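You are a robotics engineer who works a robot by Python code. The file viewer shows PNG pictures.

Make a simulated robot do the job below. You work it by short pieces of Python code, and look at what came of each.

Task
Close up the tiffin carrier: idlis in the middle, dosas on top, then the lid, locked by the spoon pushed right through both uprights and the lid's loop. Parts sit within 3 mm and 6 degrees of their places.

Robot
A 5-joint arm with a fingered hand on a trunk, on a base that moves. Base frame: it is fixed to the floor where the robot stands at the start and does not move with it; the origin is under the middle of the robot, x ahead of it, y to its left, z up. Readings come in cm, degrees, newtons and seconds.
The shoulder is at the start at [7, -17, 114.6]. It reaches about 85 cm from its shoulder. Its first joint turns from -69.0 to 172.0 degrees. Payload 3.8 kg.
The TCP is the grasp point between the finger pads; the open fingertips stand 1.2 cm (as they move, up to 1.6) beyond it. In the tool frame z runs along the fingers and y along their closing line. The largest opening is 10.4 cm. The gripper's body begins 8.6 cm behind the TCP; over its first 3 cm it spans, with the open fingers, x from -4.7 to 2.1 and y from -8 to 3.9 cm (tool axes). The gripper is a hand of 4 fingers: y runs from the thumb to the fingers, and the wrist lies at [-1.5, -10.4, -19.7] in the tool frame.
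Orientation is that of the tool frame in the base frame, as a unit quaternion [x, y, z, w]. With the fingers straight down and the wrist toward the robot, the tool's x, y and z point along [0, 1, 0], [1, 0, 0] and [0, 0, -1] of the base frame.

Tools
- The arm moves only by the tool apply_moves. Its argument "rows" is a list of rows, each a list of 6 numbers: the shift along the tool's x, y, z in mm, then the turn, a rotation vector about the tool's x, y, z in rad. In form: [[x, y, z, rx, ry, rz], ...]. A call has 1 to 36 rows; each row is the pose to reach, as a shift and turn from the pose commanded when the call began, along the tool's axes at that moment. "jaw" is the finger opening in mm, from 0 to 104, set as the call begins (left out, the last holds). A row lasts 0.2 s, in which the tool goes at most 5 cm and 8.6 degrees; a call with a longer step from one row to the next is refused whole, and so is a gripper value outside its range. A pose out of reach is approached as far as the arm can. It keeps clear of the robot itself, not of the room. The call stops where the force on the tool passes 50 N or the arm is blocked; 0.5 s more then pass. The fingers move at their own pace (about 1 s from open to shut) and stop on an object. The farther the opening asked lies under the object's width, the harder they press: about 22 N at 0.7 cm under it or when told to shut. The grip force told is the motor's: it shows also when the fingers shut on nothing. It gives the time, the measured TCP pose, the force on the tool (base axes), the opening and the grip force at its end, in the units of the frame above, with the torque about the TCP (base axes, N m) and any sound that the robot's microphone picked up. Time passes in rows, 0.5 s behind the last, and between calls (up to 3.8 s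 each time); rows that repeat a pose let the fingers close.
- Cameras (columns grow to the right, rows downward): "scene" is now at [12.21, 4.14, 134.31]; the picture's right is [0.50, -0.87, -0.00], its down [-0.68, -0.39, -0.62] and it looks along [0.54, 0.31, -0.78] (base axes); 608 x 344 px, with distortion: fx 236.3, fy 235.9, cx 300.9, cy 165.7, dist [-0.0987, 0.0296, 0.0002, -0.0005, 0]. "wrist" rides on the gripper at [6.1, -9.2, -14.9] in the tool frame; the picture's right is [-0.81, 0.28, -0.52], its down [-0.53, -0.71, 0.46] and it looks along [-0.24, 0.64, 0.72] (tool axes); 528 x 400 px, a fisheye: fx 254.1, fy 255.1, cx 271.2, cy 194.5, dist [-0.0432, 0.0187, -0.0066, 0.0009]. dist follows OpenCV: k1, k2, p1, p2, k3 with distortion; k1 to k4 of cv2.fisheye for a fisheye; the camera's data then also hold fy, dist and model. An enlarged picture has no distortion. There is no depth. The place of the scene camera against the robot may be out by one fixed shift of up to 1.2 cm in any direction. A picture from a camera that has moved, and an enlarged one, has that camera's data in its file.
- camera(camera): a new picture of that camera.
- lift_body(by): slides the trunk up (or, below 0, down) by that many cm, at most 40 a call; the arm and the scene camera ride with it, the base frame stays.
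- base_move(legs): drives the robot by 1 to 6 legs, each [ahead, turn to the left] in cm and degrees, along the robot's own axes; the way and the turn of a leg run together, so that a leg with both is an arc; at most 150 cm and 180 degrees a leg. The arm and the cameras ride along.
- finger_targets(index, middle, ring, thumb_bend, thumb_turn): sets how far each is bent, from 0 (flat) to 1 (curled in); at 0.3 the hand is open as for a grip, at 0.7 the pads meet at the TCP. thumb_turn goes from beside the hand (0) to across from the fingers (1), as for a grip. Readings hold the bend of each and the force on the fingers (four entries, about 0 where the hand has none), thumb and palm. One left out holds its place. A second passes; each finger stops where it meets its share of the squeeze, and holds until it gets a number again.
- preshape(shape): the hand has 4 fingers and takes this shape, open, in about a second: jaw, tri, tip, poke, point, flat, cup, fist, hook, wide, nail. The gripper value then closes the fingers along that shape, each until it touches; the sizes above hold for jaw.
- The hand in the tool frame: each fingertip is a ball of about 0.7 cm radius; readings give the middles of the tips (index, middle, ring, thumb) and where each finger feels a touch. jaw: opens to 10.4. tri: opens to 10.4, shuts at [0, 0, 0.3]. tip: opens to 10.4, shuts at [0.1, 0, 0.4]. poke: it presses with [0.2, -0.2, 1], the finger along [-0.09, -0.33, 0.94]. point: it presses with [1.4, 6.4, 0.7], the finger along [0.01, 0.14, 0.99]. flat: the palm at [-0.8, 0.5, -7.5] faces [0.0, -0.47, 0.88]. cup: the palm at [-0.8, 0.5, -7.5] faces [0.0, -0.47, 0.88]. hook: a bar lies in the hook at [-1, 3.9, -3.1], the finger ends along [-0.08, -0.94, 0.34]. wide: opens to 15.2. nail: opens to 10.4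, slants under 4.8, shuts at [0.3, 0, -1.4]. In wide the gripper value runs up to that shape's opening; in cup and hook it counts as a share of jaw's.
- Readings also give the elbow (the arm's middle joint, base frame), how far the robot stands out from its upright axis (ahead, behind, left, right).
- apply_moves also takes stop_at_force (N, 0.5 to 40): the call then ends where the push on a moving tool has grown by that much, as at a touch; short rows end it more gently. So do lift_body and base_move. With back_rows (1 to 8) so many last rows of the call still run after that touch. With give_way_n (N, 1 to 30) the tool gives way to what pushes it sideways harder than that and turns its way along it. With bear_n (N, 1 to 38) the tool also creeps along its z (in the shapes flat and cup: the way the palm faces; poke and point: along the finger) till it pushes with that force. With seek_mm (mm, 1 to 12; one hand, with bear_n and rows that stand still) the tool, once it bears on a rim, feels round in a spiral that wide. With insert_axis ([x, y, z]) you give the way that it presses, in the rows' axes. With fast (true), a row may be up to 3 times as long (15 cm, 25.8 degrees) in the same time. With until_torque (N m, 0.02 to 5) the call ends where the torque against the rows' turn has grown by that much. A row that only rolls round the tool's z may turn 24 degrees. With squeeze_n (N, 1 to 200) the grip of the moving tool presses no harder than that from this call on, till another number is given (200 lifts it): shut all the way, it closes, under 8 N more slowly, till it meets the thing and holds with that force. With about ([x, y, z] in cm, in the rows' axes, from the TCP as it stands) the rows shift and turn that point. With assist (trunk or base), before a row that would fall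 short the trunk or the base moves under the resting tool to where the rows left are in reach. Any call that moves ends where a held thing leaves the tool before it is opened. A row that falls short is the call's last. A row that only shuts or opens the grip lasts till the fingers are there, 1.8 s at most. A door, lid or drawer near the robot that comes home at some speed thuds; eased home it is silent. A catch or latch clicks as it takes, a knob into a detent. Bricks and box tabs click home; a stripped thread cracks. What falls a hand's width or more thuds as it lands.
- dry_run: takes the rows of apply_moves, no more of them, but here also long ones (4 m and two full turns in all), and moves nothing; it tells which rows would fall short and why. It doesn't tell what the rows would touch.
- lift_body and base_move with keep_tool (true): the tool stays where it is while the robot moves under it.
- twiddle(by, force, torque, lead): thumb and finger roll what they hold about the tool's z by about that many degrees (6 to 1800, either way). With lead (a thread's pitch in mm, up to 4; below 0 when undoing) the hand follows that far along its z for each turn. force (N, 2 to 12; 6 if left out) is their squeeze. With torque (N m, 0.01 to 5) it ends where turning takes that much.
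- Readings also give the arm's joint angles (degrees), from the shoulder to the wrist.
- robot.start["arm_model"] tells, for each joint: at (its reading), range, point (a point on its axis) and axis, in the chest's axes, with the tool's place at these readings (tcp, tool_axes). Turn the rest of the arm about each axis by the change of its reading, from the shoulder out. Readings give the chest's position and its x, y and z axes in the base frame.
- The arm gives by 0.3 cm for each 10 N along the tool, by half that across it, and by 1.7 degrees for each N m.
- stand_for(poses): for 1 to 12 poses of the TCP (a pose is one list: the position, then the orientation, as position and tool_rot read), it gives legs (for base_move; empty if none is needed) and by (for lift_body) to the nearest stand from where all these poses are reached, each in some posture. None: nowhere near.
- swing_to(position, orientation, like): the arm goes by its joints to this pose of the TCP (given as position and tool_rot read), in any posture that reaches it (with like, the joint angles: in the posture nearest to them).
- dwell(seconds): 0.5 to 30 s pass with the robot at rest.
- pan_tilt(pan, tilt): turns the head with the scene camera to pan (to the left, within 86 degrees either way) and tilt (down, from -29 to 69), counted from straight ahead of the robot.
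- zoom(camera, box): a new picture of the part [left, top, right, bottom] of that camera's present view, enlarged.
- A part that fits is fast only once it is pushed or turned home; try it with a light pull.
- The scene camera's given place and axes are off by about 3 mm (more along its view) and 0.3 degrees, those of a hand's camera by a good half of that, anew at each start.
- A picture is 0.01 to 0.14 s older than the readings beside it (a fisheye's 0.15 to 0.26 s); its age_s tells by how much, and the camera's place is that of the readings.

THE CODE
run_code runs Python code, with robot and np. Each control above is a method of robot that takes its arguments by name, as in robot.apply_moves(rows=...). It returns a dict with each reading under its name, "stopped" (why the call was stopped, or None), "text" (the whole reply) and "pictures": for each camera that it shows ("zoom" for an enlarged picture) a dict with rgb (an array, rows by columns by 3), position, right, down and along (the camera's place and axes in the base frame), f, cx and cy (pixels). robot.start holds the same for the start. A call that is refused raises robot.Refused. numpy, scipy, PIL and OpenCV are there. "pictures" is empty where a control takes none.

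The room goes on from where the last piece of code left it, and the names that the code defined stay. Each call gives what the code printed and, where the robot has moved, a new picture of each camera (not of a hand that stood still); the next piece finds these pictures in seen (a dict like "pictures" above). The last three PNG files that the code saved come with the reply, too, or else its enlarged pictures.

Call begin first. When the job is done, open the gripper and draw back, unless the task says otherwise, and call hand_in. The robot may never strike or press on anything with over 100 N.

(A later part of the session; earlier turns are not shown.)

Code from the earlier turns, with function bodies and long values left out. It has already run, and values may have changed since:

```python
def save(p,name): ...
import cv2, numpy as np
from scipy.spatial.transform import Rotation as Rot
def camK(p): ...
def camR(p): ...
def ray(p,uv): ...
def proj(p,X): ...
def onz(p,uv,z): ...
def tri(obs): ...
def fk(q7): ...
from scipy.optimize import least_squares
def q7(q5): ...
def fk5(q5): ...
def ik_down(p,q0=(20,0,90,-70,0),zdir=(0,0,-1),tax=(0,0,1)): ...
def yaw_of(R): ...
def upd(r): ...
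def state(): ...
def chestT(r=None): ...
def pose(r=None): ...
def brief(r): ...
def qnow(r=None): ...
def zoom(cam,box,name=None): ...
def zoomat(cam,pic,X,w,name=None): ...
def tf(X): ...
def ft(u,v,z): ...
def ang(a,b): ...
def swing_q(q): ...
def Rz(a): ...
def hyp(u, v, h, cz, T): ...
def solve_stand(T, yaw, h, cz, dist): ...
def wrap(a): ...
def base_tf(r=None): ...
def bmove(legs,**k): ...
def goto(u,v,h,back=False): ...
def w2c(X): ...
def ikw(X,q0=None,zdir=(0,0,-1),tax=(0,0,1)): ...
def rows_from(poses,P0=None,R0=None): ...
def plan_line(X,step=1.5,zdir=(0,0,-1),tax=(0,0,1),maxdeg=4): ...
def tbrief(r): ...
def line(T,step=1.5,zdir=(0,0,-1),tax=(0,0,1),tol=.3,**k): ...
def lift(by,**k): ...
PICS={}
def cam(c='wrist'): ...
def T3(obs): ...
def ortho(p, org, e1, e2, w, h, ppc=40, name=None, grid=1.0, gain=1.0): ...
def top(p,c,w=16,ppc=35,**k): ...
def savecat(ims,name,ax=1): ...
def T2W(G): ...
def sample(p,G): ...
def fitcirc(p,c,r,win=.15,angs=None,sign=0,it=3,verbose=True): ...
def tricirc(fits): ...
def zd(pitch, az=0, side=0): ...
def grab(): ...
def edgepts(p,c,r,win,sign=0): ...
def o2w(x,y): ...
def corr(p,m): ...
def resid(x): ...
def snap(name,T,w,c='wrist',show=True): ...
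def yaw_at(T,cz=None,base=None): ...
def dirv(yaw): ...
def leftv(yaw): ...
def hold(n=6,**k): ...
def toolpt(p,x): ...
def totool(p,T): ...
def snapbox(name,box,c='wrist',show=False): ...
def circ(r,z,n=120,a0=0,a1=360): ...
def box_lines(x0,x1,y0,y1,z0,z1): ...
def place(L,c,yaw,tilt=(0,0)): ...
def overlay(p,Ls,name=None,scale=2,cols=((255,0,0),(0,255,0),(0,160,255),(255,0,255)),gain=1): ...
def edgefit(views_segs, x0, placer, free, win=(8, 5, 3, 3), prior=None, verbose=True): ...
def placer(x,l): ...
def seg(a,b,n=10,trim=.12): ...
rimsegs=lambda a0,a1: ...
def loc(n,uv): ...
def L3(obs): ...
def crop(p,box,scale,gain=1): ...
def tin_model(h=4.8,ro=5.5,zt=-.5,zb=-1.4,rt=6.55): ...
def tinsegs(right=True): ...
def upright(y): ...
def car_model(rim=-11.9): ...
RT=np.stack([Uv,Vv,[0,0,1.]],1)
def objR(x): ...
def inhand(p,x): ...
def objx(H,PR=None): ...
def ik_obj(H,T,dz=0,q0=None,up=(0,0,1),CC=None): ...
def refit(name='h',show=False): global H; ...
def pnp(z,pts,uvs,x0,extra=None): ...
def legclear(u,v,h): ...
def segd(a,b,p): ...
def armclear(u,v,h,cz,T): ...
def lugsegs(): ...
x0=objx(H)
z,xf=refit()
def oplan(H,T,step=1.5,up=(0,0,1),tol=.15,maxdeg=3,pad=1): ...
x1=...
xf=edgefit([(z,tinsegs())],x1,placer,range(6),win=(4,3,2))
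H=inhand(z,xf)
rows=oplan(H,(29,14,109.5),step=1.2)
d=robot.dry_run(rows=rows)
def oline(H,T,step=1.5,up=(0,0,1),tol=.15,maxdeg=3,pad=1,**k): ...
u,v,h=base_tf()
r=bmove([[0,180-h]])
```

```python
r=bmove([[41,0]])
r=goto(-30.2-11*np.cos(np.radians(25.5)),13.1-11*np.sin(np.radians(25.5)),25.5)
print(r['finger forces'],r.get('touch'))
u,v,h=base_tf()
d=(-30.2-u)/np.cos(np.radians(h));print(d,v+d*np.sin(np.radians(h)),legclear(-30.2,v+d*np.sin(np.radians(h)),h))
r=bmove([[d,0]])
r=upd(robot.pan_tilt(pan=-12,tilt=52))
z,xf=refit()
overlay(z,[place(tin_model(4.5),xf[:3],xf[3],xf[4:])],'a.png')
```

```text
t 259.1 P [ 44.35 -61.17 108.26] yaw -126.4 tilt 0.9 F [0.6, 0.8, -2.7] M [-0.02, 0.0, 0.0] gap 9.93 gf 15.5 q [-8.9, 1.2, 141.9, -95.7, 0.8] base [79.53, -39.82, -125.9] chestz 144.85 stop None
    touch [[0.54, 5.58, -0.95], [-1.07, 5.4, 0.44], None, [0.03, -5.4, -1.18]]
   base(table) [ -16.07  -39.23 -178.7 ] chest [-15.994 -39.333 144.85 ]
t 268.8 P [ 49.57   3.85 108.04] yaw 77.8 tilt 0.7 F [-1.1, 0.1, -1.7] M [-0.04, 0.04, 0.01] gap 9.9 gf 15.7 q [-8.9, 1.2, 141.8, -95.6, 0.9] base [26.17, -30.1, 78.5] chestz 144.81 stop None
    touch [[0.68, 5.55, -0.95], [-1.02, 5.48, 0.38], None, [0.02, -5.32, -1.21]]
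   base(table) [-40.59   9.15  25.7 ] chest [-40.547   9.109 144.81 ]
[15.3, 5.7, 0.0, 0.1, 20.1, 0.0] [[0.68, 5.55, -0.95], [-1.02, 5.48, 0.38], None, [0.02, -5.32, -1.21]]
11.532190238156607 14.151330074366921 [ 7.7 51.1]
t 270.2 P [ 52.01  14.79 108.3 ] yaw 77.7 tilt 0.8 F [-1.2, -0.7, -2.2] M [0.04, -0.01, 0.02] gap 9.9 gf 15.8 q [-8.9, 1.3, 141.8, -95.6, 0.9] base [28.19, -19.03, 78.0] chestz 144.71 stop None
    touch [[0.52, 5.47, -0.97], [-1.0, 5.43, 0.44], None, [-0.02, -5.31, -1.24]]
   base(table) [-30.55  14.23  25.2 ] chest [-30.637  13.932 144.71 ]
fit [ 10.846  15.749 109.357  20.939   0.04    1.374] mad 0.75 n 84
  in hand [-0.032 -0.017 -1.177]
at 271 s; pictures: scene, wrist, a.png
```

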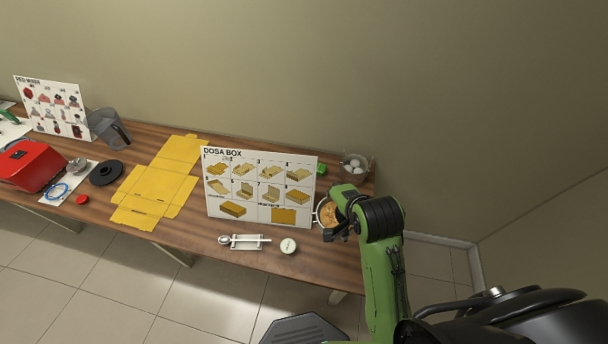

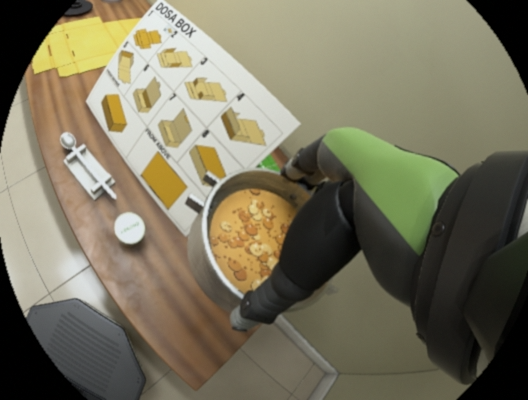

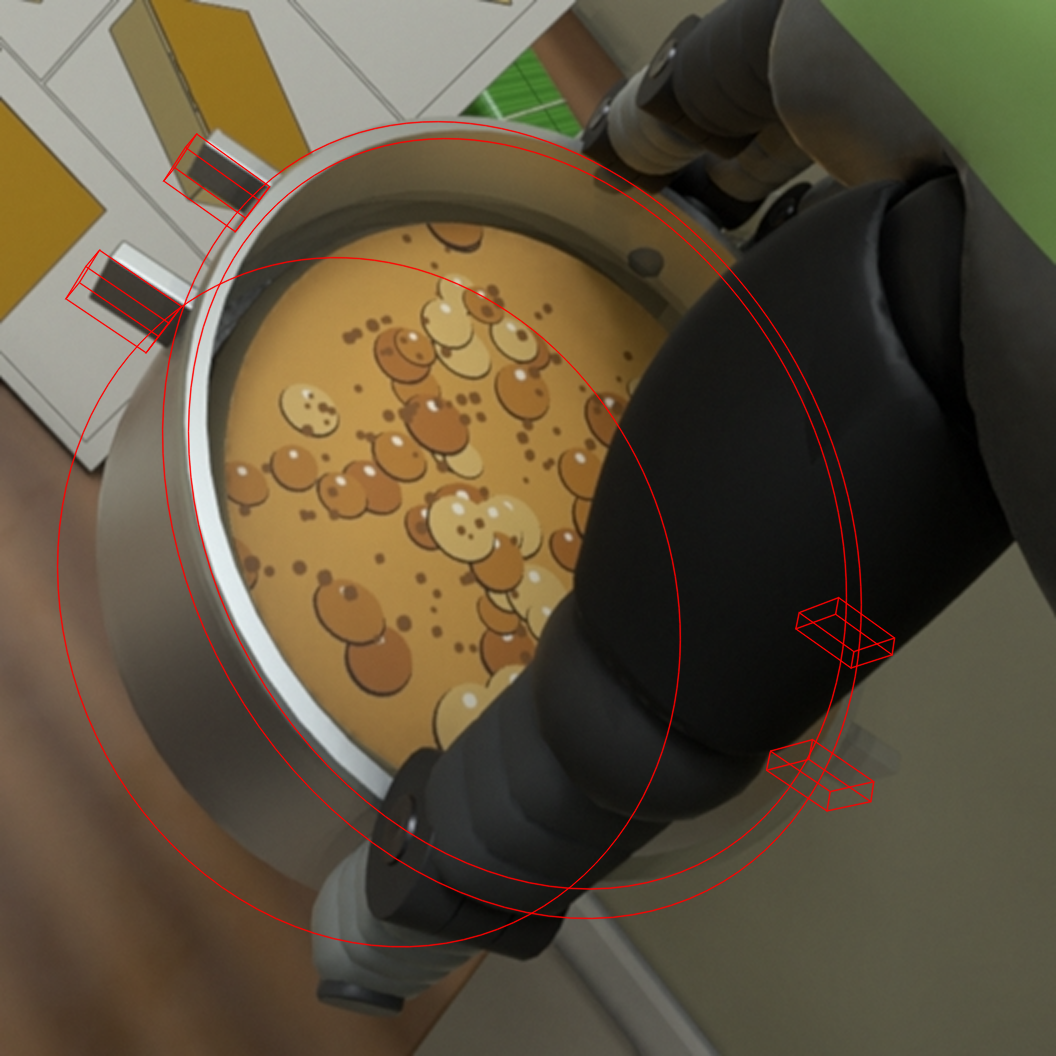

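```python
LP=[(1.34,6.55,-.5),(1.04,6.55,-.5),(-1.04,6.55,-.5),(-1.34,6.55,-.5),(-1.34,-6.55,-.5)]
x1=pnp(z,LP,[(221,129),(209,141),(125,241),(111,258),(898,772)],xf)
xf=edgefit([(z,tinsegs())],x1,placer,range(6),win=(4,3,2))
H=inhand(z,xf);print(H[0])
overlay(z,[place(tin_model(4.5),xf[:3],xf[3],xf[4:])],'a.png',gain=1.4)
CAR=np.array([48.15,10.4,92.75,-6.3,0,0])
for dz in (-16,-12,-8,-4,-2,0):
    q,e,PR,x,el=ik_obj(H,(48.15,10.4,98.5),dz);print(dz,q.round(0),round(e,2),x,el)
```

```text
pnp [ 11.351  15.805 109.354  20.487  -3.191  -0.784] [-0.7 -0.4 -0.2  0.2  0.2  0.3  0.6 -0.3 -0.   0.2]
fit [ 11.274  15.797 109.338  20.539  -2.151   0.971] mad 0.26 n 147
[-0.168  0.391 -1.153]
-16 [ 45.  19.  67. -77.  24.] 0.0 [ 48.15   10.4    98.5   -11.369   0.     -0.   ] [ 10.508   2.503 108.308]
-12 [ 43.  18.  63. -71.  24.] 0.0 [ 48.15   10.4    98.5   -10.669   0.     -0.   ] [  9.712   2.45  111.292]
-8 [ 42.  18.  57. -64.  24.] 0.0 [48.15  10.4   98.5   -9.707  0.    -0.   ] [  9.174   2.577 114.654]
-4 [ 42.  17.  50. -56.  23.] 0.0 [48.15  10.4   98.5   -8.529  0.    -0.   ] [  9.022   2.94  118.495]
-2 [ 42.  17.  45. -51.  22.] 0.0 [48.15  10.4   98.5   -7.863  0.    -0.   ] [  9.161   3.242 120.674]
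0 [ 43.  16.  38. -46.  21.] 0.0 [48.15  10.4   98.5   -7.131  0.    -0.   ] [  9.522   3.66  123.135]
at 271 s; pictures: a.png
```

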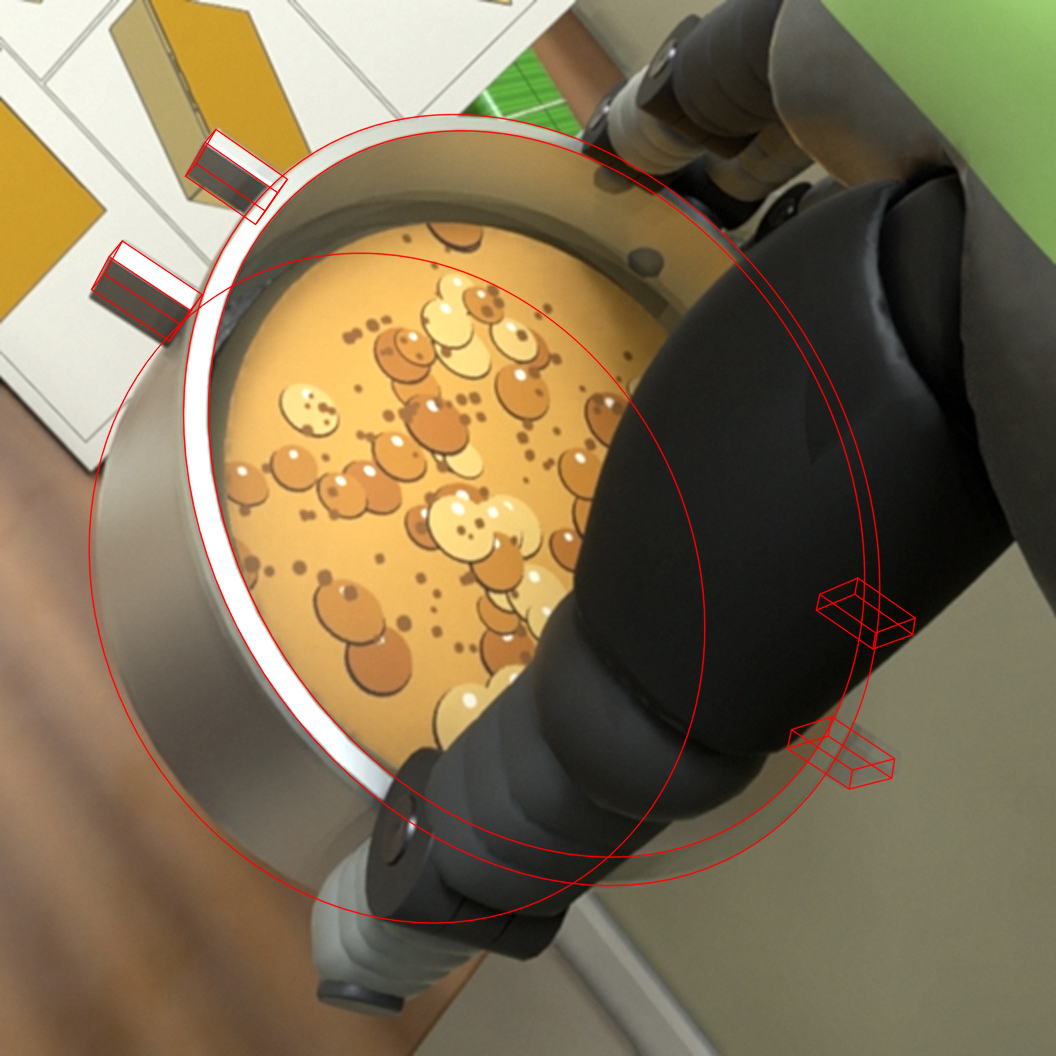

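```python
def rimfit_in(n,a0,a1,x0): return edgefit([(PICS[n],[circ(5.2,0,40,a0,a1)])],x0,placer,range(3),win=(6,4,2,2))
for n,(a0,a1),x0 in (('d2',(-20,200),[48.5,47.6,80.5,66,0,0]),('d3',(-10,170),[48.55,47.75,80.65,66,0,0]),('g2',(20,170),[10.2,10.45,80.8,12.8,0,0])):
    x=edgefit([(PICS[n],rimsegs(a0,a1))],x0,placer,range(3),win=(4,3,2,2))
    rr=edgefit([(PICS[n],[circ(1,0,30,110,175)])],[5.4,0,0],lambda y,l,x=x:placer(x,np.c_[l[:,:2]*y[0],np.full(len(l),-4.4)]),[0],win=(3,2,2))
```

```text
fit [48.51  47.604 80.489 66.     0.     0.   ] mad 0.25 n 80
fit [5.489 0.    0.   ] mad 0.36 n 29
fit [48.507 47.69  80.766 66.     0.     0.   ] mad 0.25 n 80
fit [5.487 0.    0.   ] mad 0.14 n 29
fit [10.31  10.415 80.596 12.8    0.     0.   ] mad 0.26 n 80
fit [5.52 0.   0.  ] mad 0.30 n 29
at 271 s; pictures: none, as the robot has not moved
```

```python
_ts=tinsegs
def tinsegs2(): return _ts()+[circ(5.47,-4.4,30,112,178)]
def refit(name='h',win=(5,3,2,2)):
    global H
    z=snapbox(name,[180,150,360,330]);xh=objx(H)
    xf=edgefit([(z,tinsegs2())],xh,placer,range(6),win=win)
    H=inhand(z,xf);print('  in hand',H[0]);return z,xf
z,xf=refit()
r=oline(H,(22,10,103),step=1.2)
r=oline(H,(38,11.5,99),step=1.2)
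z,xf=refit()
M=place(car_model(-7.55),CAR[:3],CAR[3])
overlay(z,[place(tin_model(4.4),xf[:3],xf[3],xf[4:]),M],'a.png',gain=1.4)
```

```text
fit [ 11.3    15.805 109.333  20.44   -2.651   0.77 ] mad 0.25 n 177
  in hand [-0.172  0.418 -1.148]
t 274.2 T [ 21.797  10.368 101.88 ] yaw 2.4 tilt 2.0 F [-0.5, -0.2, -2.5] M [0.04, -0.01, -0.01] gap 9.9 gf 15.8 q [-3.8, 16.5, 119.9, -80.9, 30.1] cz 144.66 elb [-12.  -6. 112.] stop None
    touch [[0.59, 5.51, -1.02], [-1.01, 5.55, 0.34], None, [0.02, -5.29, -1.17]]
    joints allow a turn about the tool's z of [0.0, 0.0]
   obj [ 22.2    10.179 103.03   -2.06   -0.271   0.215]
t 277.6 T [37.643 12.001 97.89 ] yaw -1.5 tilt 2.9 F [-0.4, 0.4, -1.7] M [0.0, -0.02, 0.02] gap 10.56 gf 16.1 q [20.2, 15.4, 79.7, -64.3, 27.0] cz 144.66 elb [  0.  -0. 115.] stop None
    touch [[0.59, 5.41, -0.91], [-1.01, 5.3, 0.52], None, [-0.01, -5.46, -1.06]]
    joints allow a turn about the tool's z of [0.0, 0.0]
   obj [38.024 11.771 99.041 -5.938  0.46  -0.169]
fit [37.979 11.762 98.981 -5.883  2.541 -2.697] mad 0.53 n 94
  in hand [-0.185  0.372 -1.09 ]
at 278 s; pictures: scene, wrist, a.png
```

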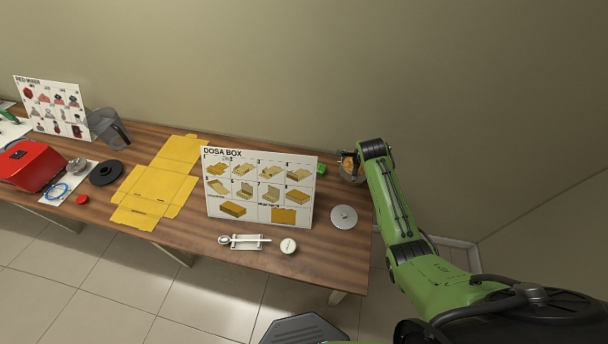

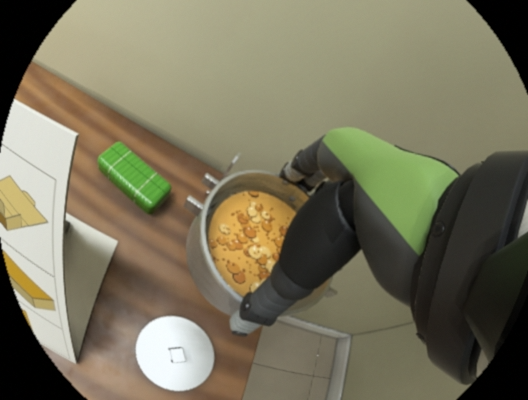

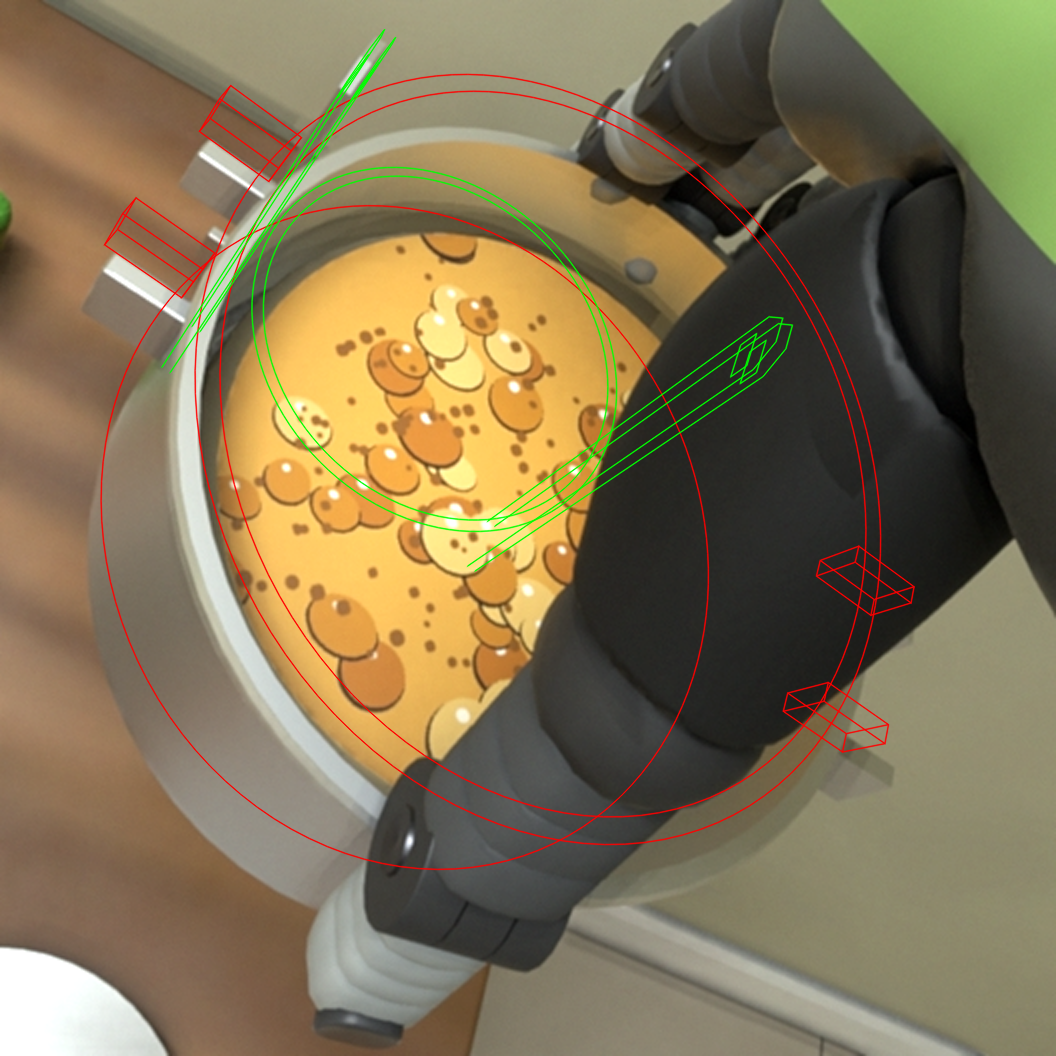

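```python
sift=cv2.SIFT_create(contrastThreshold=.02)
def kp(p):
    g=p['rgb'][...,1];k,d=sift.detectAndCompute(g,None);return np.array([a.pt for a in k]),d
def match(p1,p2):
    k1,d1=kp(p1);k2,d2=kp(p2);m=cv2.BFMatcher().knnMatch(d1,d2,k=2)
    g=[a for a,b in m if a.distance<.75*b.distance];return k1[[a.queryIdx for a in g]],k2[[a.trainIdx for a in g]]
def tolocal(p,x):
    # camera expressed in the object's frame (as if object frame were the world)
    Ro=objR(x);c=T2W(x[:3])[0];q=dict(p);q['position']=Ro.T@(p['position']-c)
    q['right'],q['down'],q['along']=(Ro.T@camR(p)).T;return q
XD={'d1':np.array([48.396,47.422,80.978,66,0,0]),'d3':np.array([48.507,47.69,80.766,66,0,0])}
A,B=tolocal(PICS['d1'],XD['d1']),tolocal(PICS['d3'],XD['d3'])
a,b=match(A,B);pts=[]
for ua,ub in zip(a,b):
    X,res=tri([(A,ua),(B,ub)])
    if np.hypot(*X[:2])<4.6 and np.abs(res).max()<1.5: pts.append(X)
pts=np.array(pts);print(len(pts),np.median(pts[:,2]),pts[:,2].std())
ZD=np.median(pts[:,2])
def track(z,x0,ref=B):
    a,b=match(ref,z);L=onz(ref,a,ZD);ok=np.hypot(*L[:,:2].T)<4.5;L=L[ok];b=b[ok]
    e=proj(z,T2W(placer(x0,L)))-b;ok=np.linalg.norm(e-np.median(e,0),axis=1)<12;L=L[ok];b=b[ok]
    s=least_squares(lambda x:np.r_[(proj(z,T2W(placer(x,L)))-b).ravel(),(x-x0)/np.array([2,2,2,5,2,2])],x0,loss='cauchy',f_scale=1.)
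    print('track',s.x,len(L),'mad %.2f'%np.median(abs(s.fun)));return s.x
x1=track(z,objx(H))
xf=edgefit([(z,tinsegs2())],x1,placer,range(6),win=(5,3,2,2))
H=inhand(z,xf);print(H[0])
overlay(z,[place(tin_model(4.4),xf[:3],xf[3],xf[4:]),M],'a.png',gain=1.4)
```

```text
238 -1.5854115268366233 1.3324933461863706
track [37.435 11.632 98.595 -5.928  0.557 -0.168] 152 mad 0.09
fit [37.388 11.636 98.665 -6.316  0.598 -0.184] mad 0.30 n 179
[-0.339 -0.224 -0.796]
at 278 s; pictures: a.png
```

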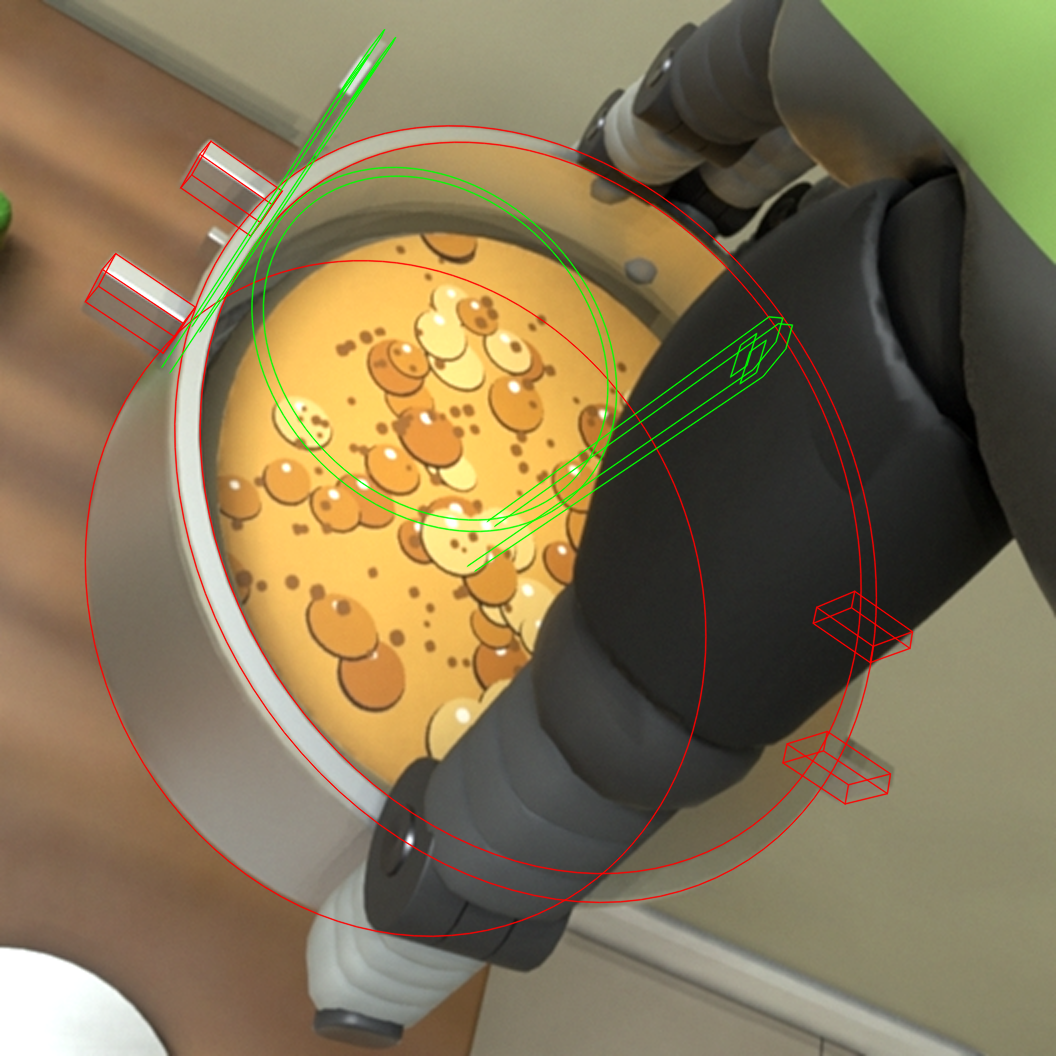

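```python
def refit(name='h',win=(4,3,2,2)):
    global H
    z=snapbox(name,[180,150,360,330]);x1=track(z,objx(H))
    xf=edgefit([(z,tinsegs2())],x1,placer,range(6),win=win)
    xf=(xf+x1)/2
    H=inhand(z,xf);print('  in hand',H[0]);return z,xf
r=oline(H,(48.15,10.4,98.7),step=.8,pad=2)
z,xf=refit()
z2=snapbox('c2',[150,170,290,340])
xc=edgefit([(z2,[circ(5.5,-7.55,30,110,190),circ(5.2,-7.55,30,110,190)])],CAR,placer,range(2),win=(5,3,2))
overlay(z2,[place(tin_model(4.4),xf[:3],xf[3],xf[4:]),M],'a.png',gain=1.4)
z3=snapbox('c3',[180,190,230,240])
overlay(z3,[],'b.png',scale=1,gain=1.4)
```

```text
t 281.3 T [48.497 10.372 97.83 ] yaw -3.6 tilt 2.2 F [-0.2, 0.3, -2.9] M [0.0, 0.0, 0.01] gap 9.9 gf 15.9 q [44.5, 16.6, 37.2, -46.1, 21.8] cz 144.66 elb [ 10.   4. 124.] stop None
    mean force [0.35, 0.34, -2.56]
    touch [[0.71, 5.4, -0.87], [-1.0, 5.33, 0.39], None, [0.12, -5.54, -1.1]]
    joints allow a turn about the tool's z of [0.0, 0.0]
   obj [48.232 10.025 98.61  -8.387 -0.091  0.032]
track [48.385 10.222 98.703 -8.077 -1.511 -0.164] 122 mad 0.09
fit [48.329 10.218 98.752 -8.55  -1.349 -0.413] mad 0.27 n 175
  in hand [-0.133 -0.11  -0.904]
fit [48.265 10.615 92.75  -6.3    0.     0.   ] mad 0.47 n 60
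at 281 s; pictures: scene, wrist, a.png, b.png
```

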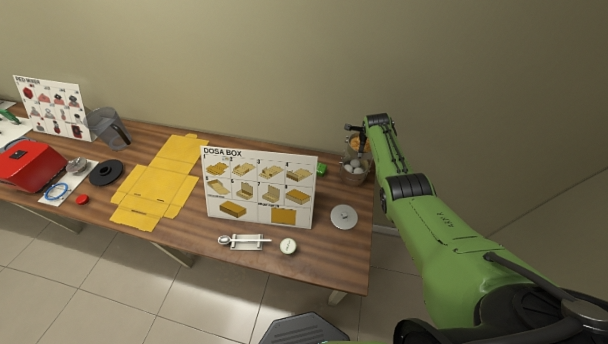

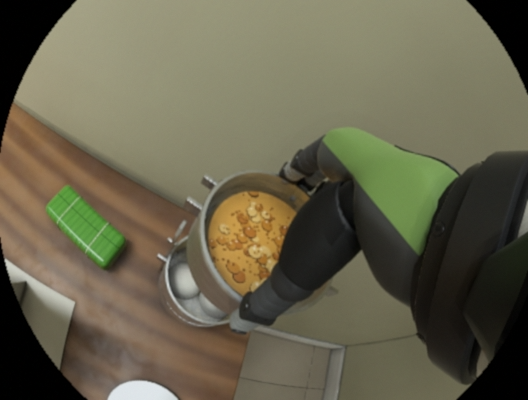

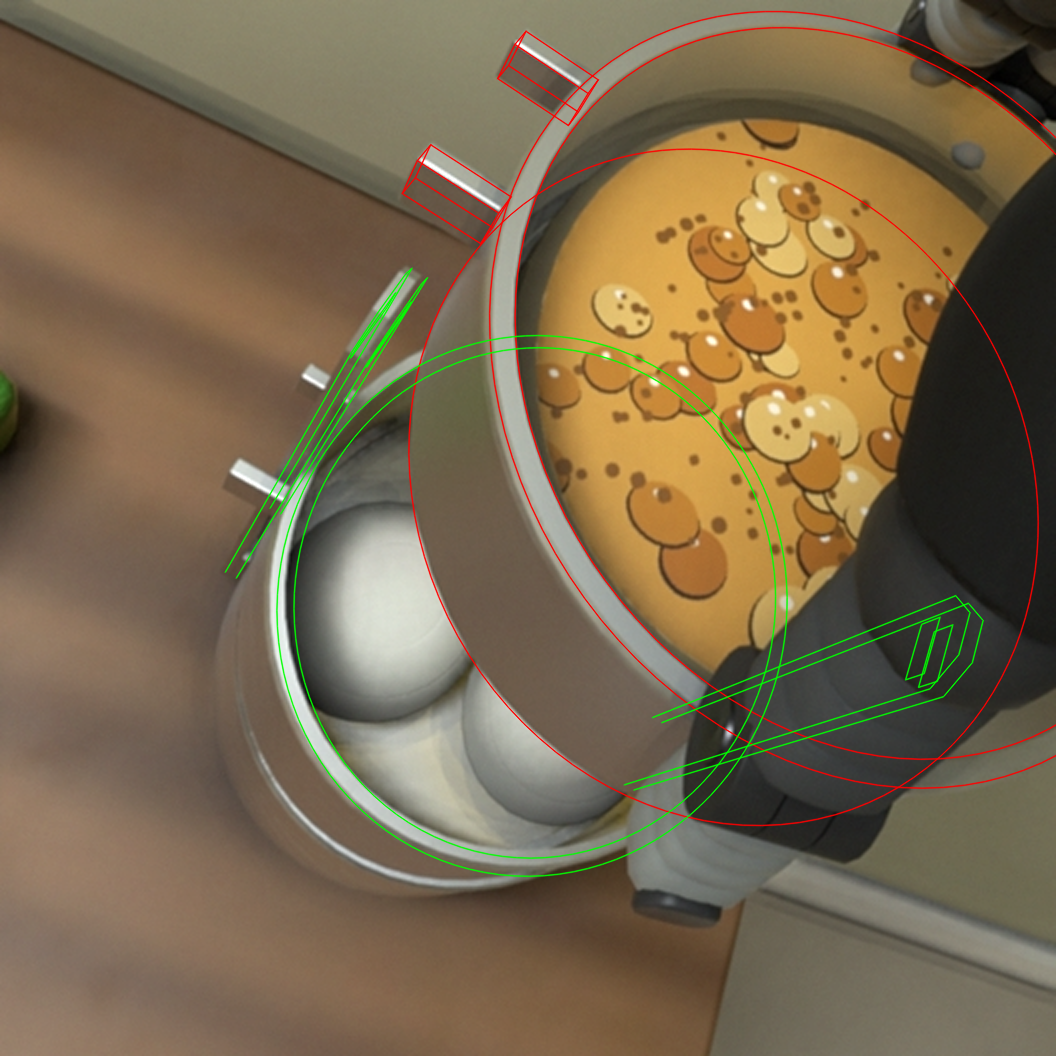

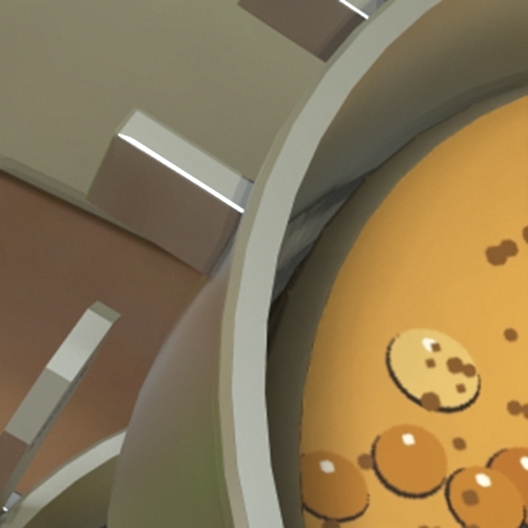

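```python
CAR=np.array([48.25,10.52,92.75,-6.3,0,0]);M=place(car_model(-7.55),CAR[:3],CAR[3])
r=lift(1.5)
r=bmove([[0,-4]])
z,xf=refit()
for dz in (-6,-4,-2,0):
    q,e,PR,x,el=ik_obj(H,(48.25,10.52,98.7),dz);print(dz,q.round(0),round(e,2),x,el)
```

```text
t 282.2 T [48.333 10.323 99.26 ] yaw -3.7 tilt 2.2 F [0.2, -0.6, -2.2] M [0.0, 0.0, -0.01] gap 10.59 gf 15.7 q [44.4, 16.7, 38.0, -46.8, 21.8] cz 145.99 elb [ 10.   4. 125.] stop None
    touch [[0.6, 5.4, -0.9], [-0.99, 5.35, 0.53], None, [0.0, -5.57, -1.04]]
t 283.8 P [83.05 37.8  99.41] yaw 45.1 tilt 2.0 F [-0.2, 0.6, -2.4] M [-0.04, 0.02, -0.02] gap 10.62 gf 16.3 q [44.1, 16.6, 38.5, -47.0, 21.8] base [28.49, -18.97, 74.4] chestz 145.99 stop None
    touch [[0.58, 5.35, -0.89], [-0.99, 5.24, 0.57], None, [0.07, -5.54, -1.11]]
   base(table) [-30.32  14.03  21.6 ] chest [-30.123  14.033 145.99 ]
track [ 47.606   4.688 100.263 -11.888  -0.559   0.056] 146 mad 0.10
fit [ 47.556   4.685 100.303 -12.316  -0.384  -0.225] mad 0.31 n 179
  in hand [-0.226 -0.249 -0.886]
-6 [ 47.  13.  44. -54.  17.] 0.0 [48.25  10.52  98.7   -5.983 -0.     0.   ] [  9.708   3.362 119.538]
-4 [ 48.  13.  38. -49.  17.] 0.0 [48.25  10.52  98.7   -5.493 -0.    -0.   ] [  9.95    3.622 121.897]
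-2 [ 50.  12.  30. -43.  16.] 0.0 [48.25  10.52  98.7   -4.906  0.    -0.   ] [ 10.51    4.015 124.744]
0 [ 57.  12.  11. -31.  14.] 0.02 [48.237 10.518 98.707 -3.761  0.003 -0.01 ] [ 12.541   4.99  130.317]
at 284 s; pictures: scene, wrist, 275_zoom.png
```

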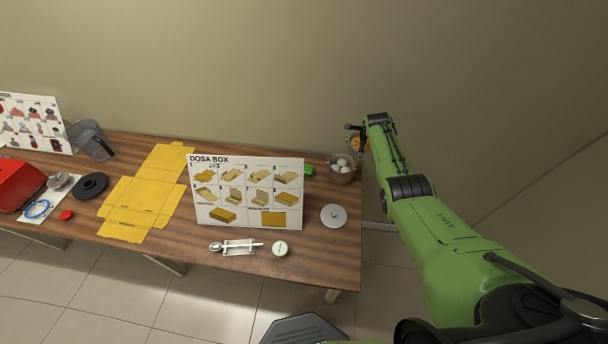

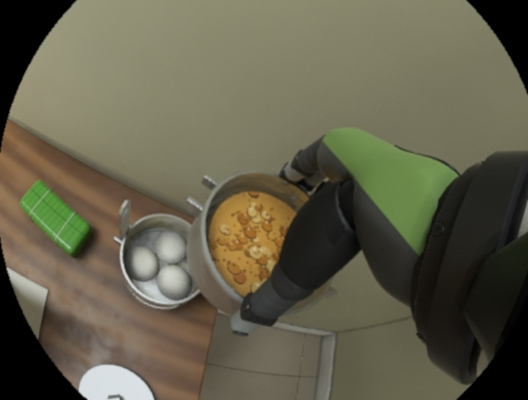

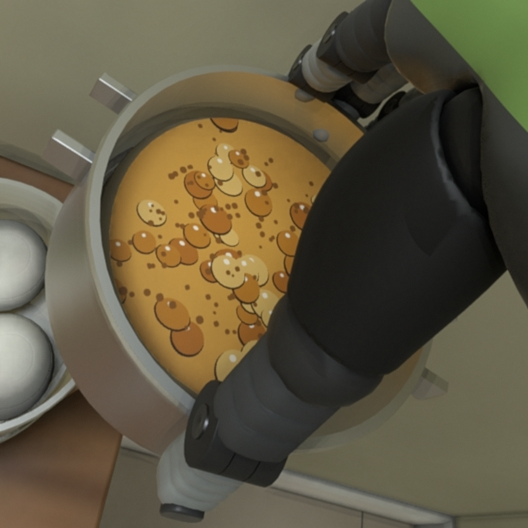

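```python
r=oline(H,(48.25,10.52,105.7),step=.8,pad=2)
r=lift(-7)
z,xf=refit()
def carfit(rim=-7.55):
    z2=snapbox('c2',[150,170,290,340])
    return z2,edgefit([(z2,[circ(5.5,rim,30,110,190),circ(5.2,rim,30,110,190)])],CAR,placer,range(2),win=(5,3,2))
z2,xc=carfit()
overlay(z2,[place(tin_model(4.4),xf[:3],xf[3],xf[4:]),M],'a.png',gain=1.4)
```

```text
t 286.3 T [ 48.535  10.652 104.78 ] yaw -2.1 tilt 2.5 F [-0.2, 0.0, -1.4] M [-0.05, 0.01, 0.0] gap 9.87 gf 15.8 q [47.0, 13.0, 45.7, -55.9, 17.6] cz 145.99 elb [ 10.   3. 126.] stop None
    mean force [-0.57, -0.01, -2.23]
    touch [[0.66, 5.42, -0.93], [-1.18, 5.36, 0.37], None, [-0.14, -5.53, -1.11]]
    joints allow a turn about the tool's z of [0.0, 0.0]
   obj [ 48.257  10.404 105.651  -6.433   0.138   0.016]
t 287.7 T [48.731 10.725 97.77 ] yaw -2.2 tilt 2.5 F [1.0, 0.0, -2.5] M [0.03, -0.01, 0.0] gap 10.58 gf 15.8 q [47.1, 13.0, 45.4, -55.6, 17.6] cz 138.93 elb [ 10.   3. 119.] stop None
    touch [[0.56, 5.28, -0.89], [-0.98, 5.39, 0.49], None, [0.05, -5.46, -1.12]]
track [48.51  10.509 98.544 -6.191 -0.718  0.115] 146 mad 0.09
fit [48.463 10.501 98.586 -6.549 -0.505 -0.148] mad 0.27 n 175
  in hand [-0.2   -0.217 -0.808]
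fit [48.165 10.44  92.75  -6.3    0.     0.   ] mad 0.51 n 53
at 288 s; pictures: scene, wrist, a.png
```

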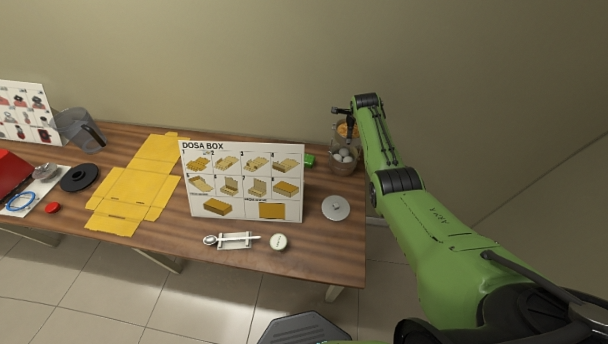

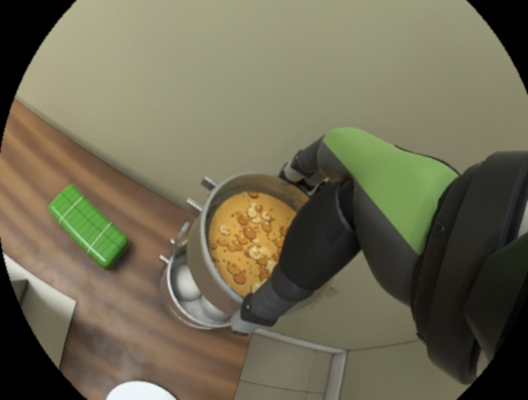

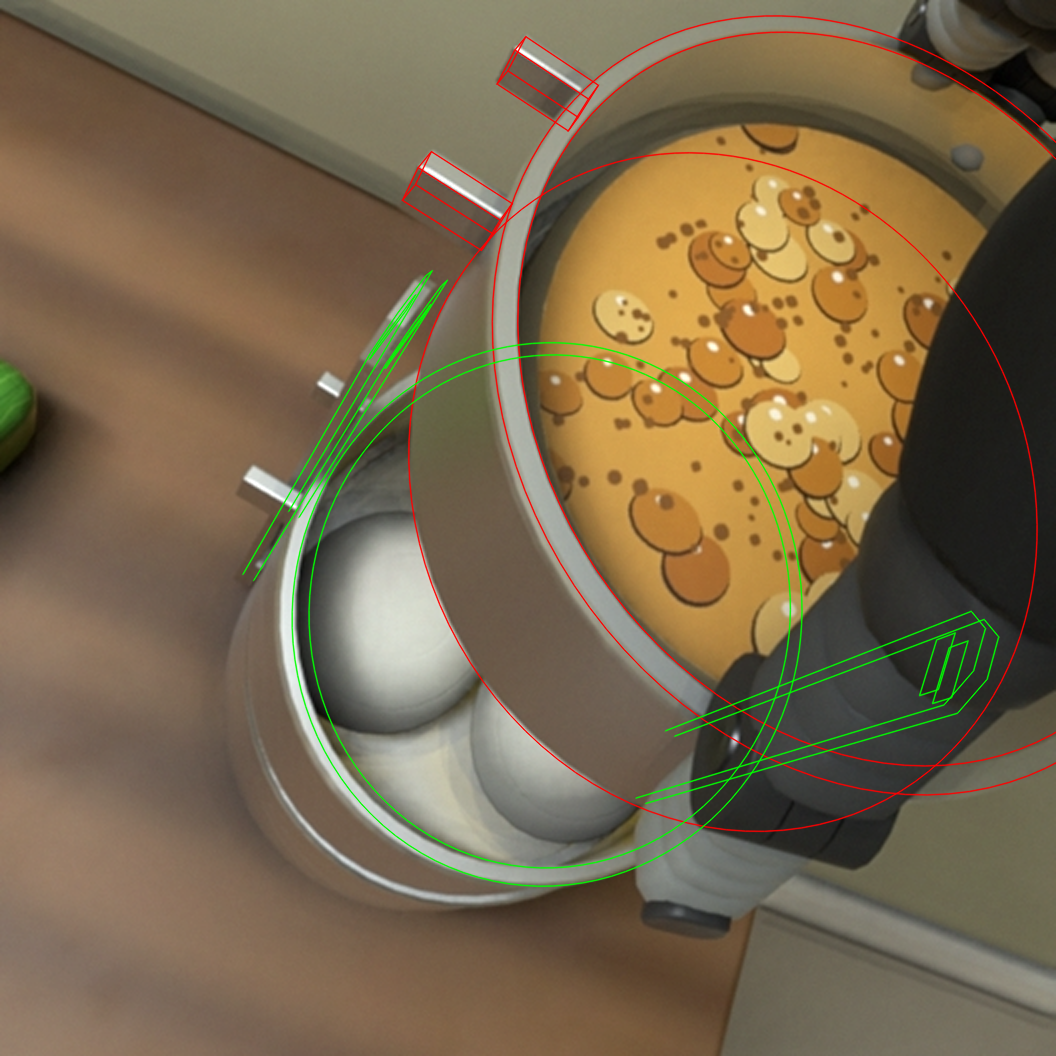

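```python
x=objx(H)
r=oline(H,x[:3]+[-.3,.15,0],up=RT.T@objR(x)[:,2],pad=3)
z,xf=refit()
z2=snapbox('c2',[150,170,290,340])
CAR=np.array([48.12,10.62,92.75,-6.3,0,0]);M=place(car_model(-7.55),CAR[:3],CAR[3])
overlay(z2,[place(tin_model(4.4),xf[:3],xf[3],xf[4:]),M],'a.png',gain=1.4)
r=lift(-2.8,stop_at_force=3);print(objx(H),r['finger forces'])
z,xf=refit()
zs=snap('s1',(48.3,10.1,92),70,c='scene')
overlay(z,[M],'b.png',gain=1.4)
```

```text
t 288.7 T [48.309 10.719 97.82 ] yaw -2.1 tilt 2.5 F [-1.0, 0.4, -2.0] M [0.0, 0.0, 0.01] gap 9.93 gf 16.1 q [46.2, 12.9, 47.0, -56.5, 17.8] cz 138.93 elb [  9.   3. 118.] stop None
    mean force [0.21, 0.21, -2.16]
    touch [[0.55, 5.48, -0.87], [-1.11, 5.41, 0.42], None, [0.18, -5.39, -1.08]]
    joints allow a turn about the tool's z of [0.0, 0.0]
   obj [48.065 10.498 98.615 -6.224 -0.614 -0.018]
track [48.268 10.62  98.651 -7.197  0.134 -0.127] 141 mad 0.09
fit [48.215 10.613 98.695 -7.66   0.257 -0.401] mad 0.27 n 177
  in hand [-0.073 -0.044 -0.857]
t 291.1 T [48.293 10.756 94.97 ] yaw -2.1 tilt 2.5 F [-0.5, 0.6, -2.0] M [0.03, 0.01, 0.0] gap 9.95 gf 15.9 q [46.3, 13.0, 47.1, -56.6, 17.8] cz 136.06 elb [  9.   3. 115.] stop None
    touch [[0.66, 5.51, -0.89], [-1.0, 5.4, 0.37], None, [-0.05, -5.39, -1.15]]
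[48.225 10.655 95.823 -7.429  0.196 -0.264] [13.0, 5.8, 0.0, 0.0, 18.6, 0.0]
track [48.325 10.586 95.829 -6.273  0.365 -0.162] 148 mad 0.09
fit [48.276 10.588 95.881 -6.757  0.376 -0.339] mad 0.25 n 173
  in hand [-0.137  0.034 -0.89 ]
at 291 s; pictures: scene, wrist, a.png, s1.png, b.png
```

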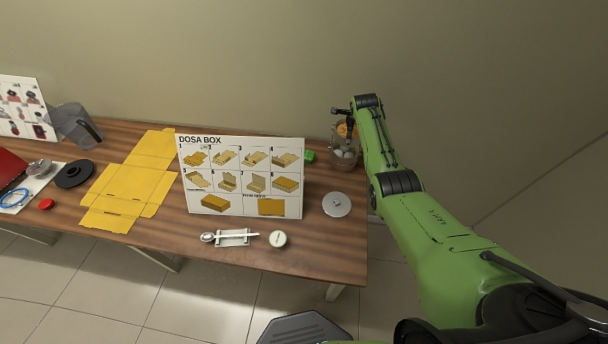

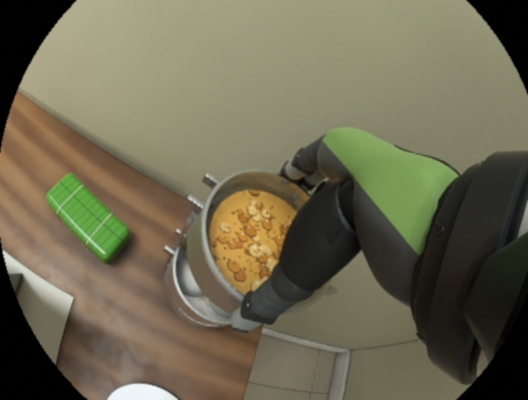

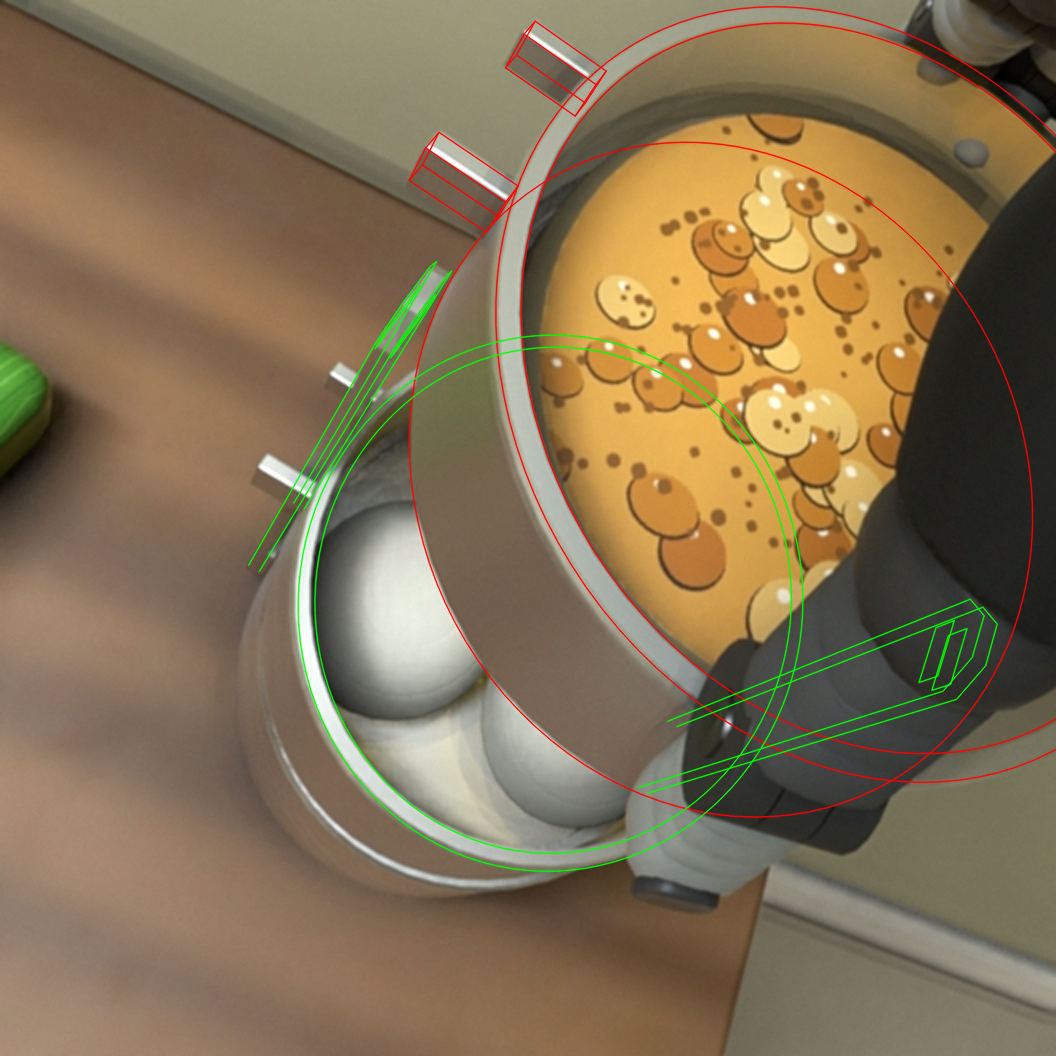

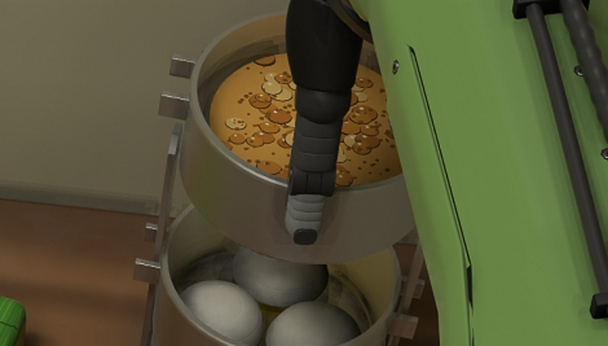

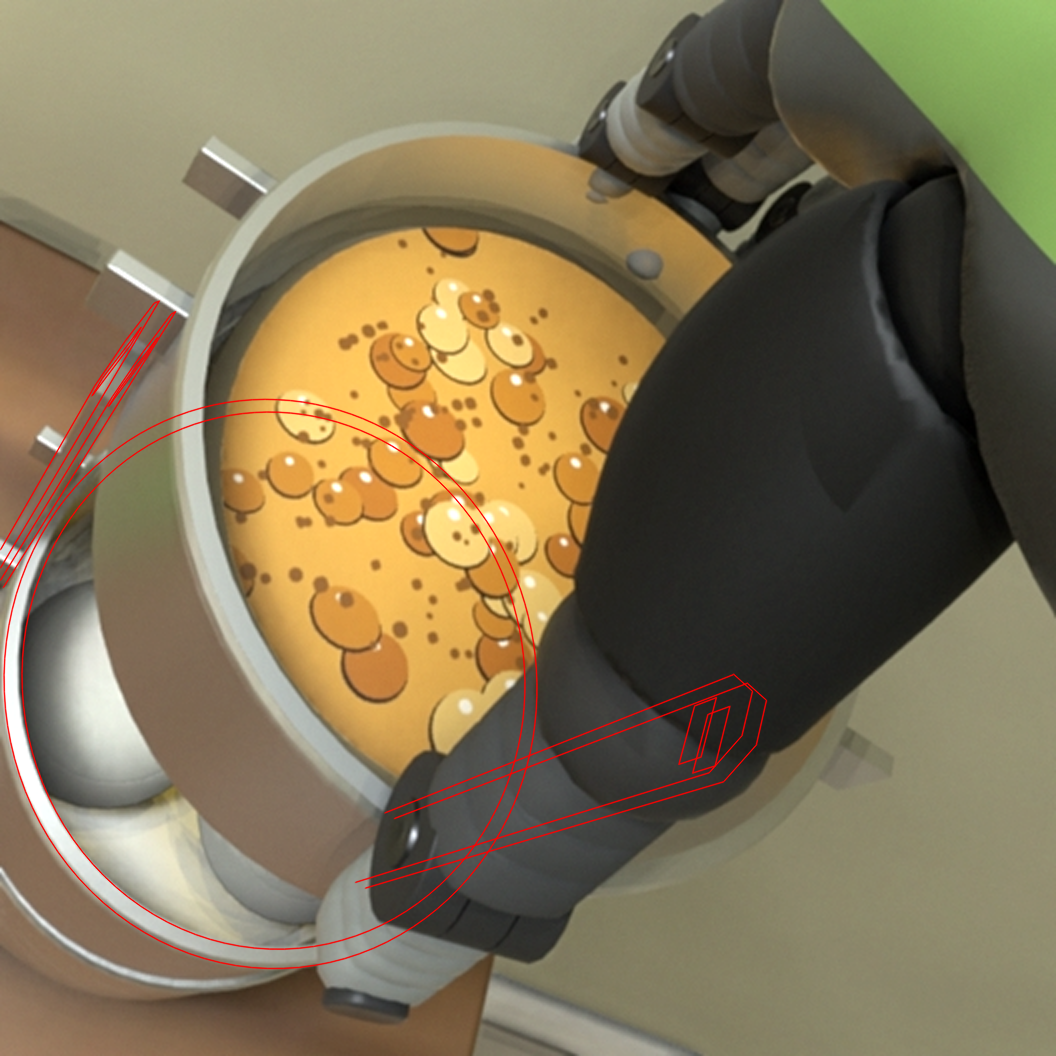

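```python
r=lift(-3.8,stop_at_force=3.5);print(objx(H),r['finger forces'])
z,xf=refit()
overlay(z,[M],'a.png',gain=1.4)
if r['stopped'] is None:
    r=lift(-2.8,stop_at_force=4);print(objx(H),r['finger forces'])
    r=upd(robot.dwell(seconds=.5));tbrief(r)
    z,xf=refit()
    overlay(z,[M],'b.png',gain=1.4)
zs=snap('s1',(48.3,10.1,88),70,c='scene')
```

```text
t 294.0 T [48.297 10.734 91.25 ] yaw -2.1 tilt 2.5 F [0.8, 0.0, -2.0] M [-0.01, -0.01, 0.01] gap 9.96 gf 16.3 q [46.2, 12.9, 46.6, -56.1, 17.8] cz 132.62 elb [  9.   3. 112.] stop None
    touch [[0.57, 5.45, -0.95], [-0.97, 5.39, 0.44], None, [0.05, -5.41, -1.1]]
[48.305 10.565 92.135 -6.515  0.371 -0.25 ] [11.8, 5.3, 0.1, 0.0, 16.8, 0.0]
track [48.345 10.604 92.137 -6.496  0.708 -0.276] 147 mad 0.09
fit [48.295 10.602 92.186 -6.902  0.904 -0.494] mad 0.28 n 175
  in hand [-0.098  0.049 -0.915]
t 296.2 T [48.241 10.792 89.05 ] yaw -2.1 tilt 2.4 F [-0.1, -0.2, -1.3] M [-0.05, -0.01, 0.03] gap 9.96 gf 16.3 q [46.4, 12.9, 47.3, -57.1, 17.7] cz 129.88 elb [ 10.   3. 109.] stop the force on the tool changed by as much as was asked; the commanded pose is now the measured one
    touch [[0.58, 5.5, -0.96], [-1.01, 5.42, 0.42], None, [0.0, -5.39, -1.01]]
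[48.266 10.661 89.962 -6.698  0.759 -0.281] [11.6, 5.2, 0.0, 0.0, 16.8, 0.0]
t 296.8 T [48.247 10.784 89.05 ] yaw -2.1 tilt 2.4 F [-0.4, 0.3, -1.6] M [-0.07, 0.0, 0.04] gap 9.96 gf 15.7 q [46.4, 13.0, 47.3, -57.0, 17.7] cz 129.88 elb [ 10.   3. 109.] stop None
    mean force [-0.13, 0.29, -1.36]
    touch [[0.64, 5.52, -0.94], [-0.97, 5.39, 0.43], None, [-0.05, -5.44, -1.12]]
track [48.338 10.615 89.887 -6.398  0.021 -0.221] 140 mad 0.08
fit [48.284 10.615 89.949 -6.918 -0.045 -0.522] mad 0.26 n 169
  in hand [-0.136  0.089 -0.872]
at 297 s; pictures: scene, wrist, a.png, b.png, s1.png
```

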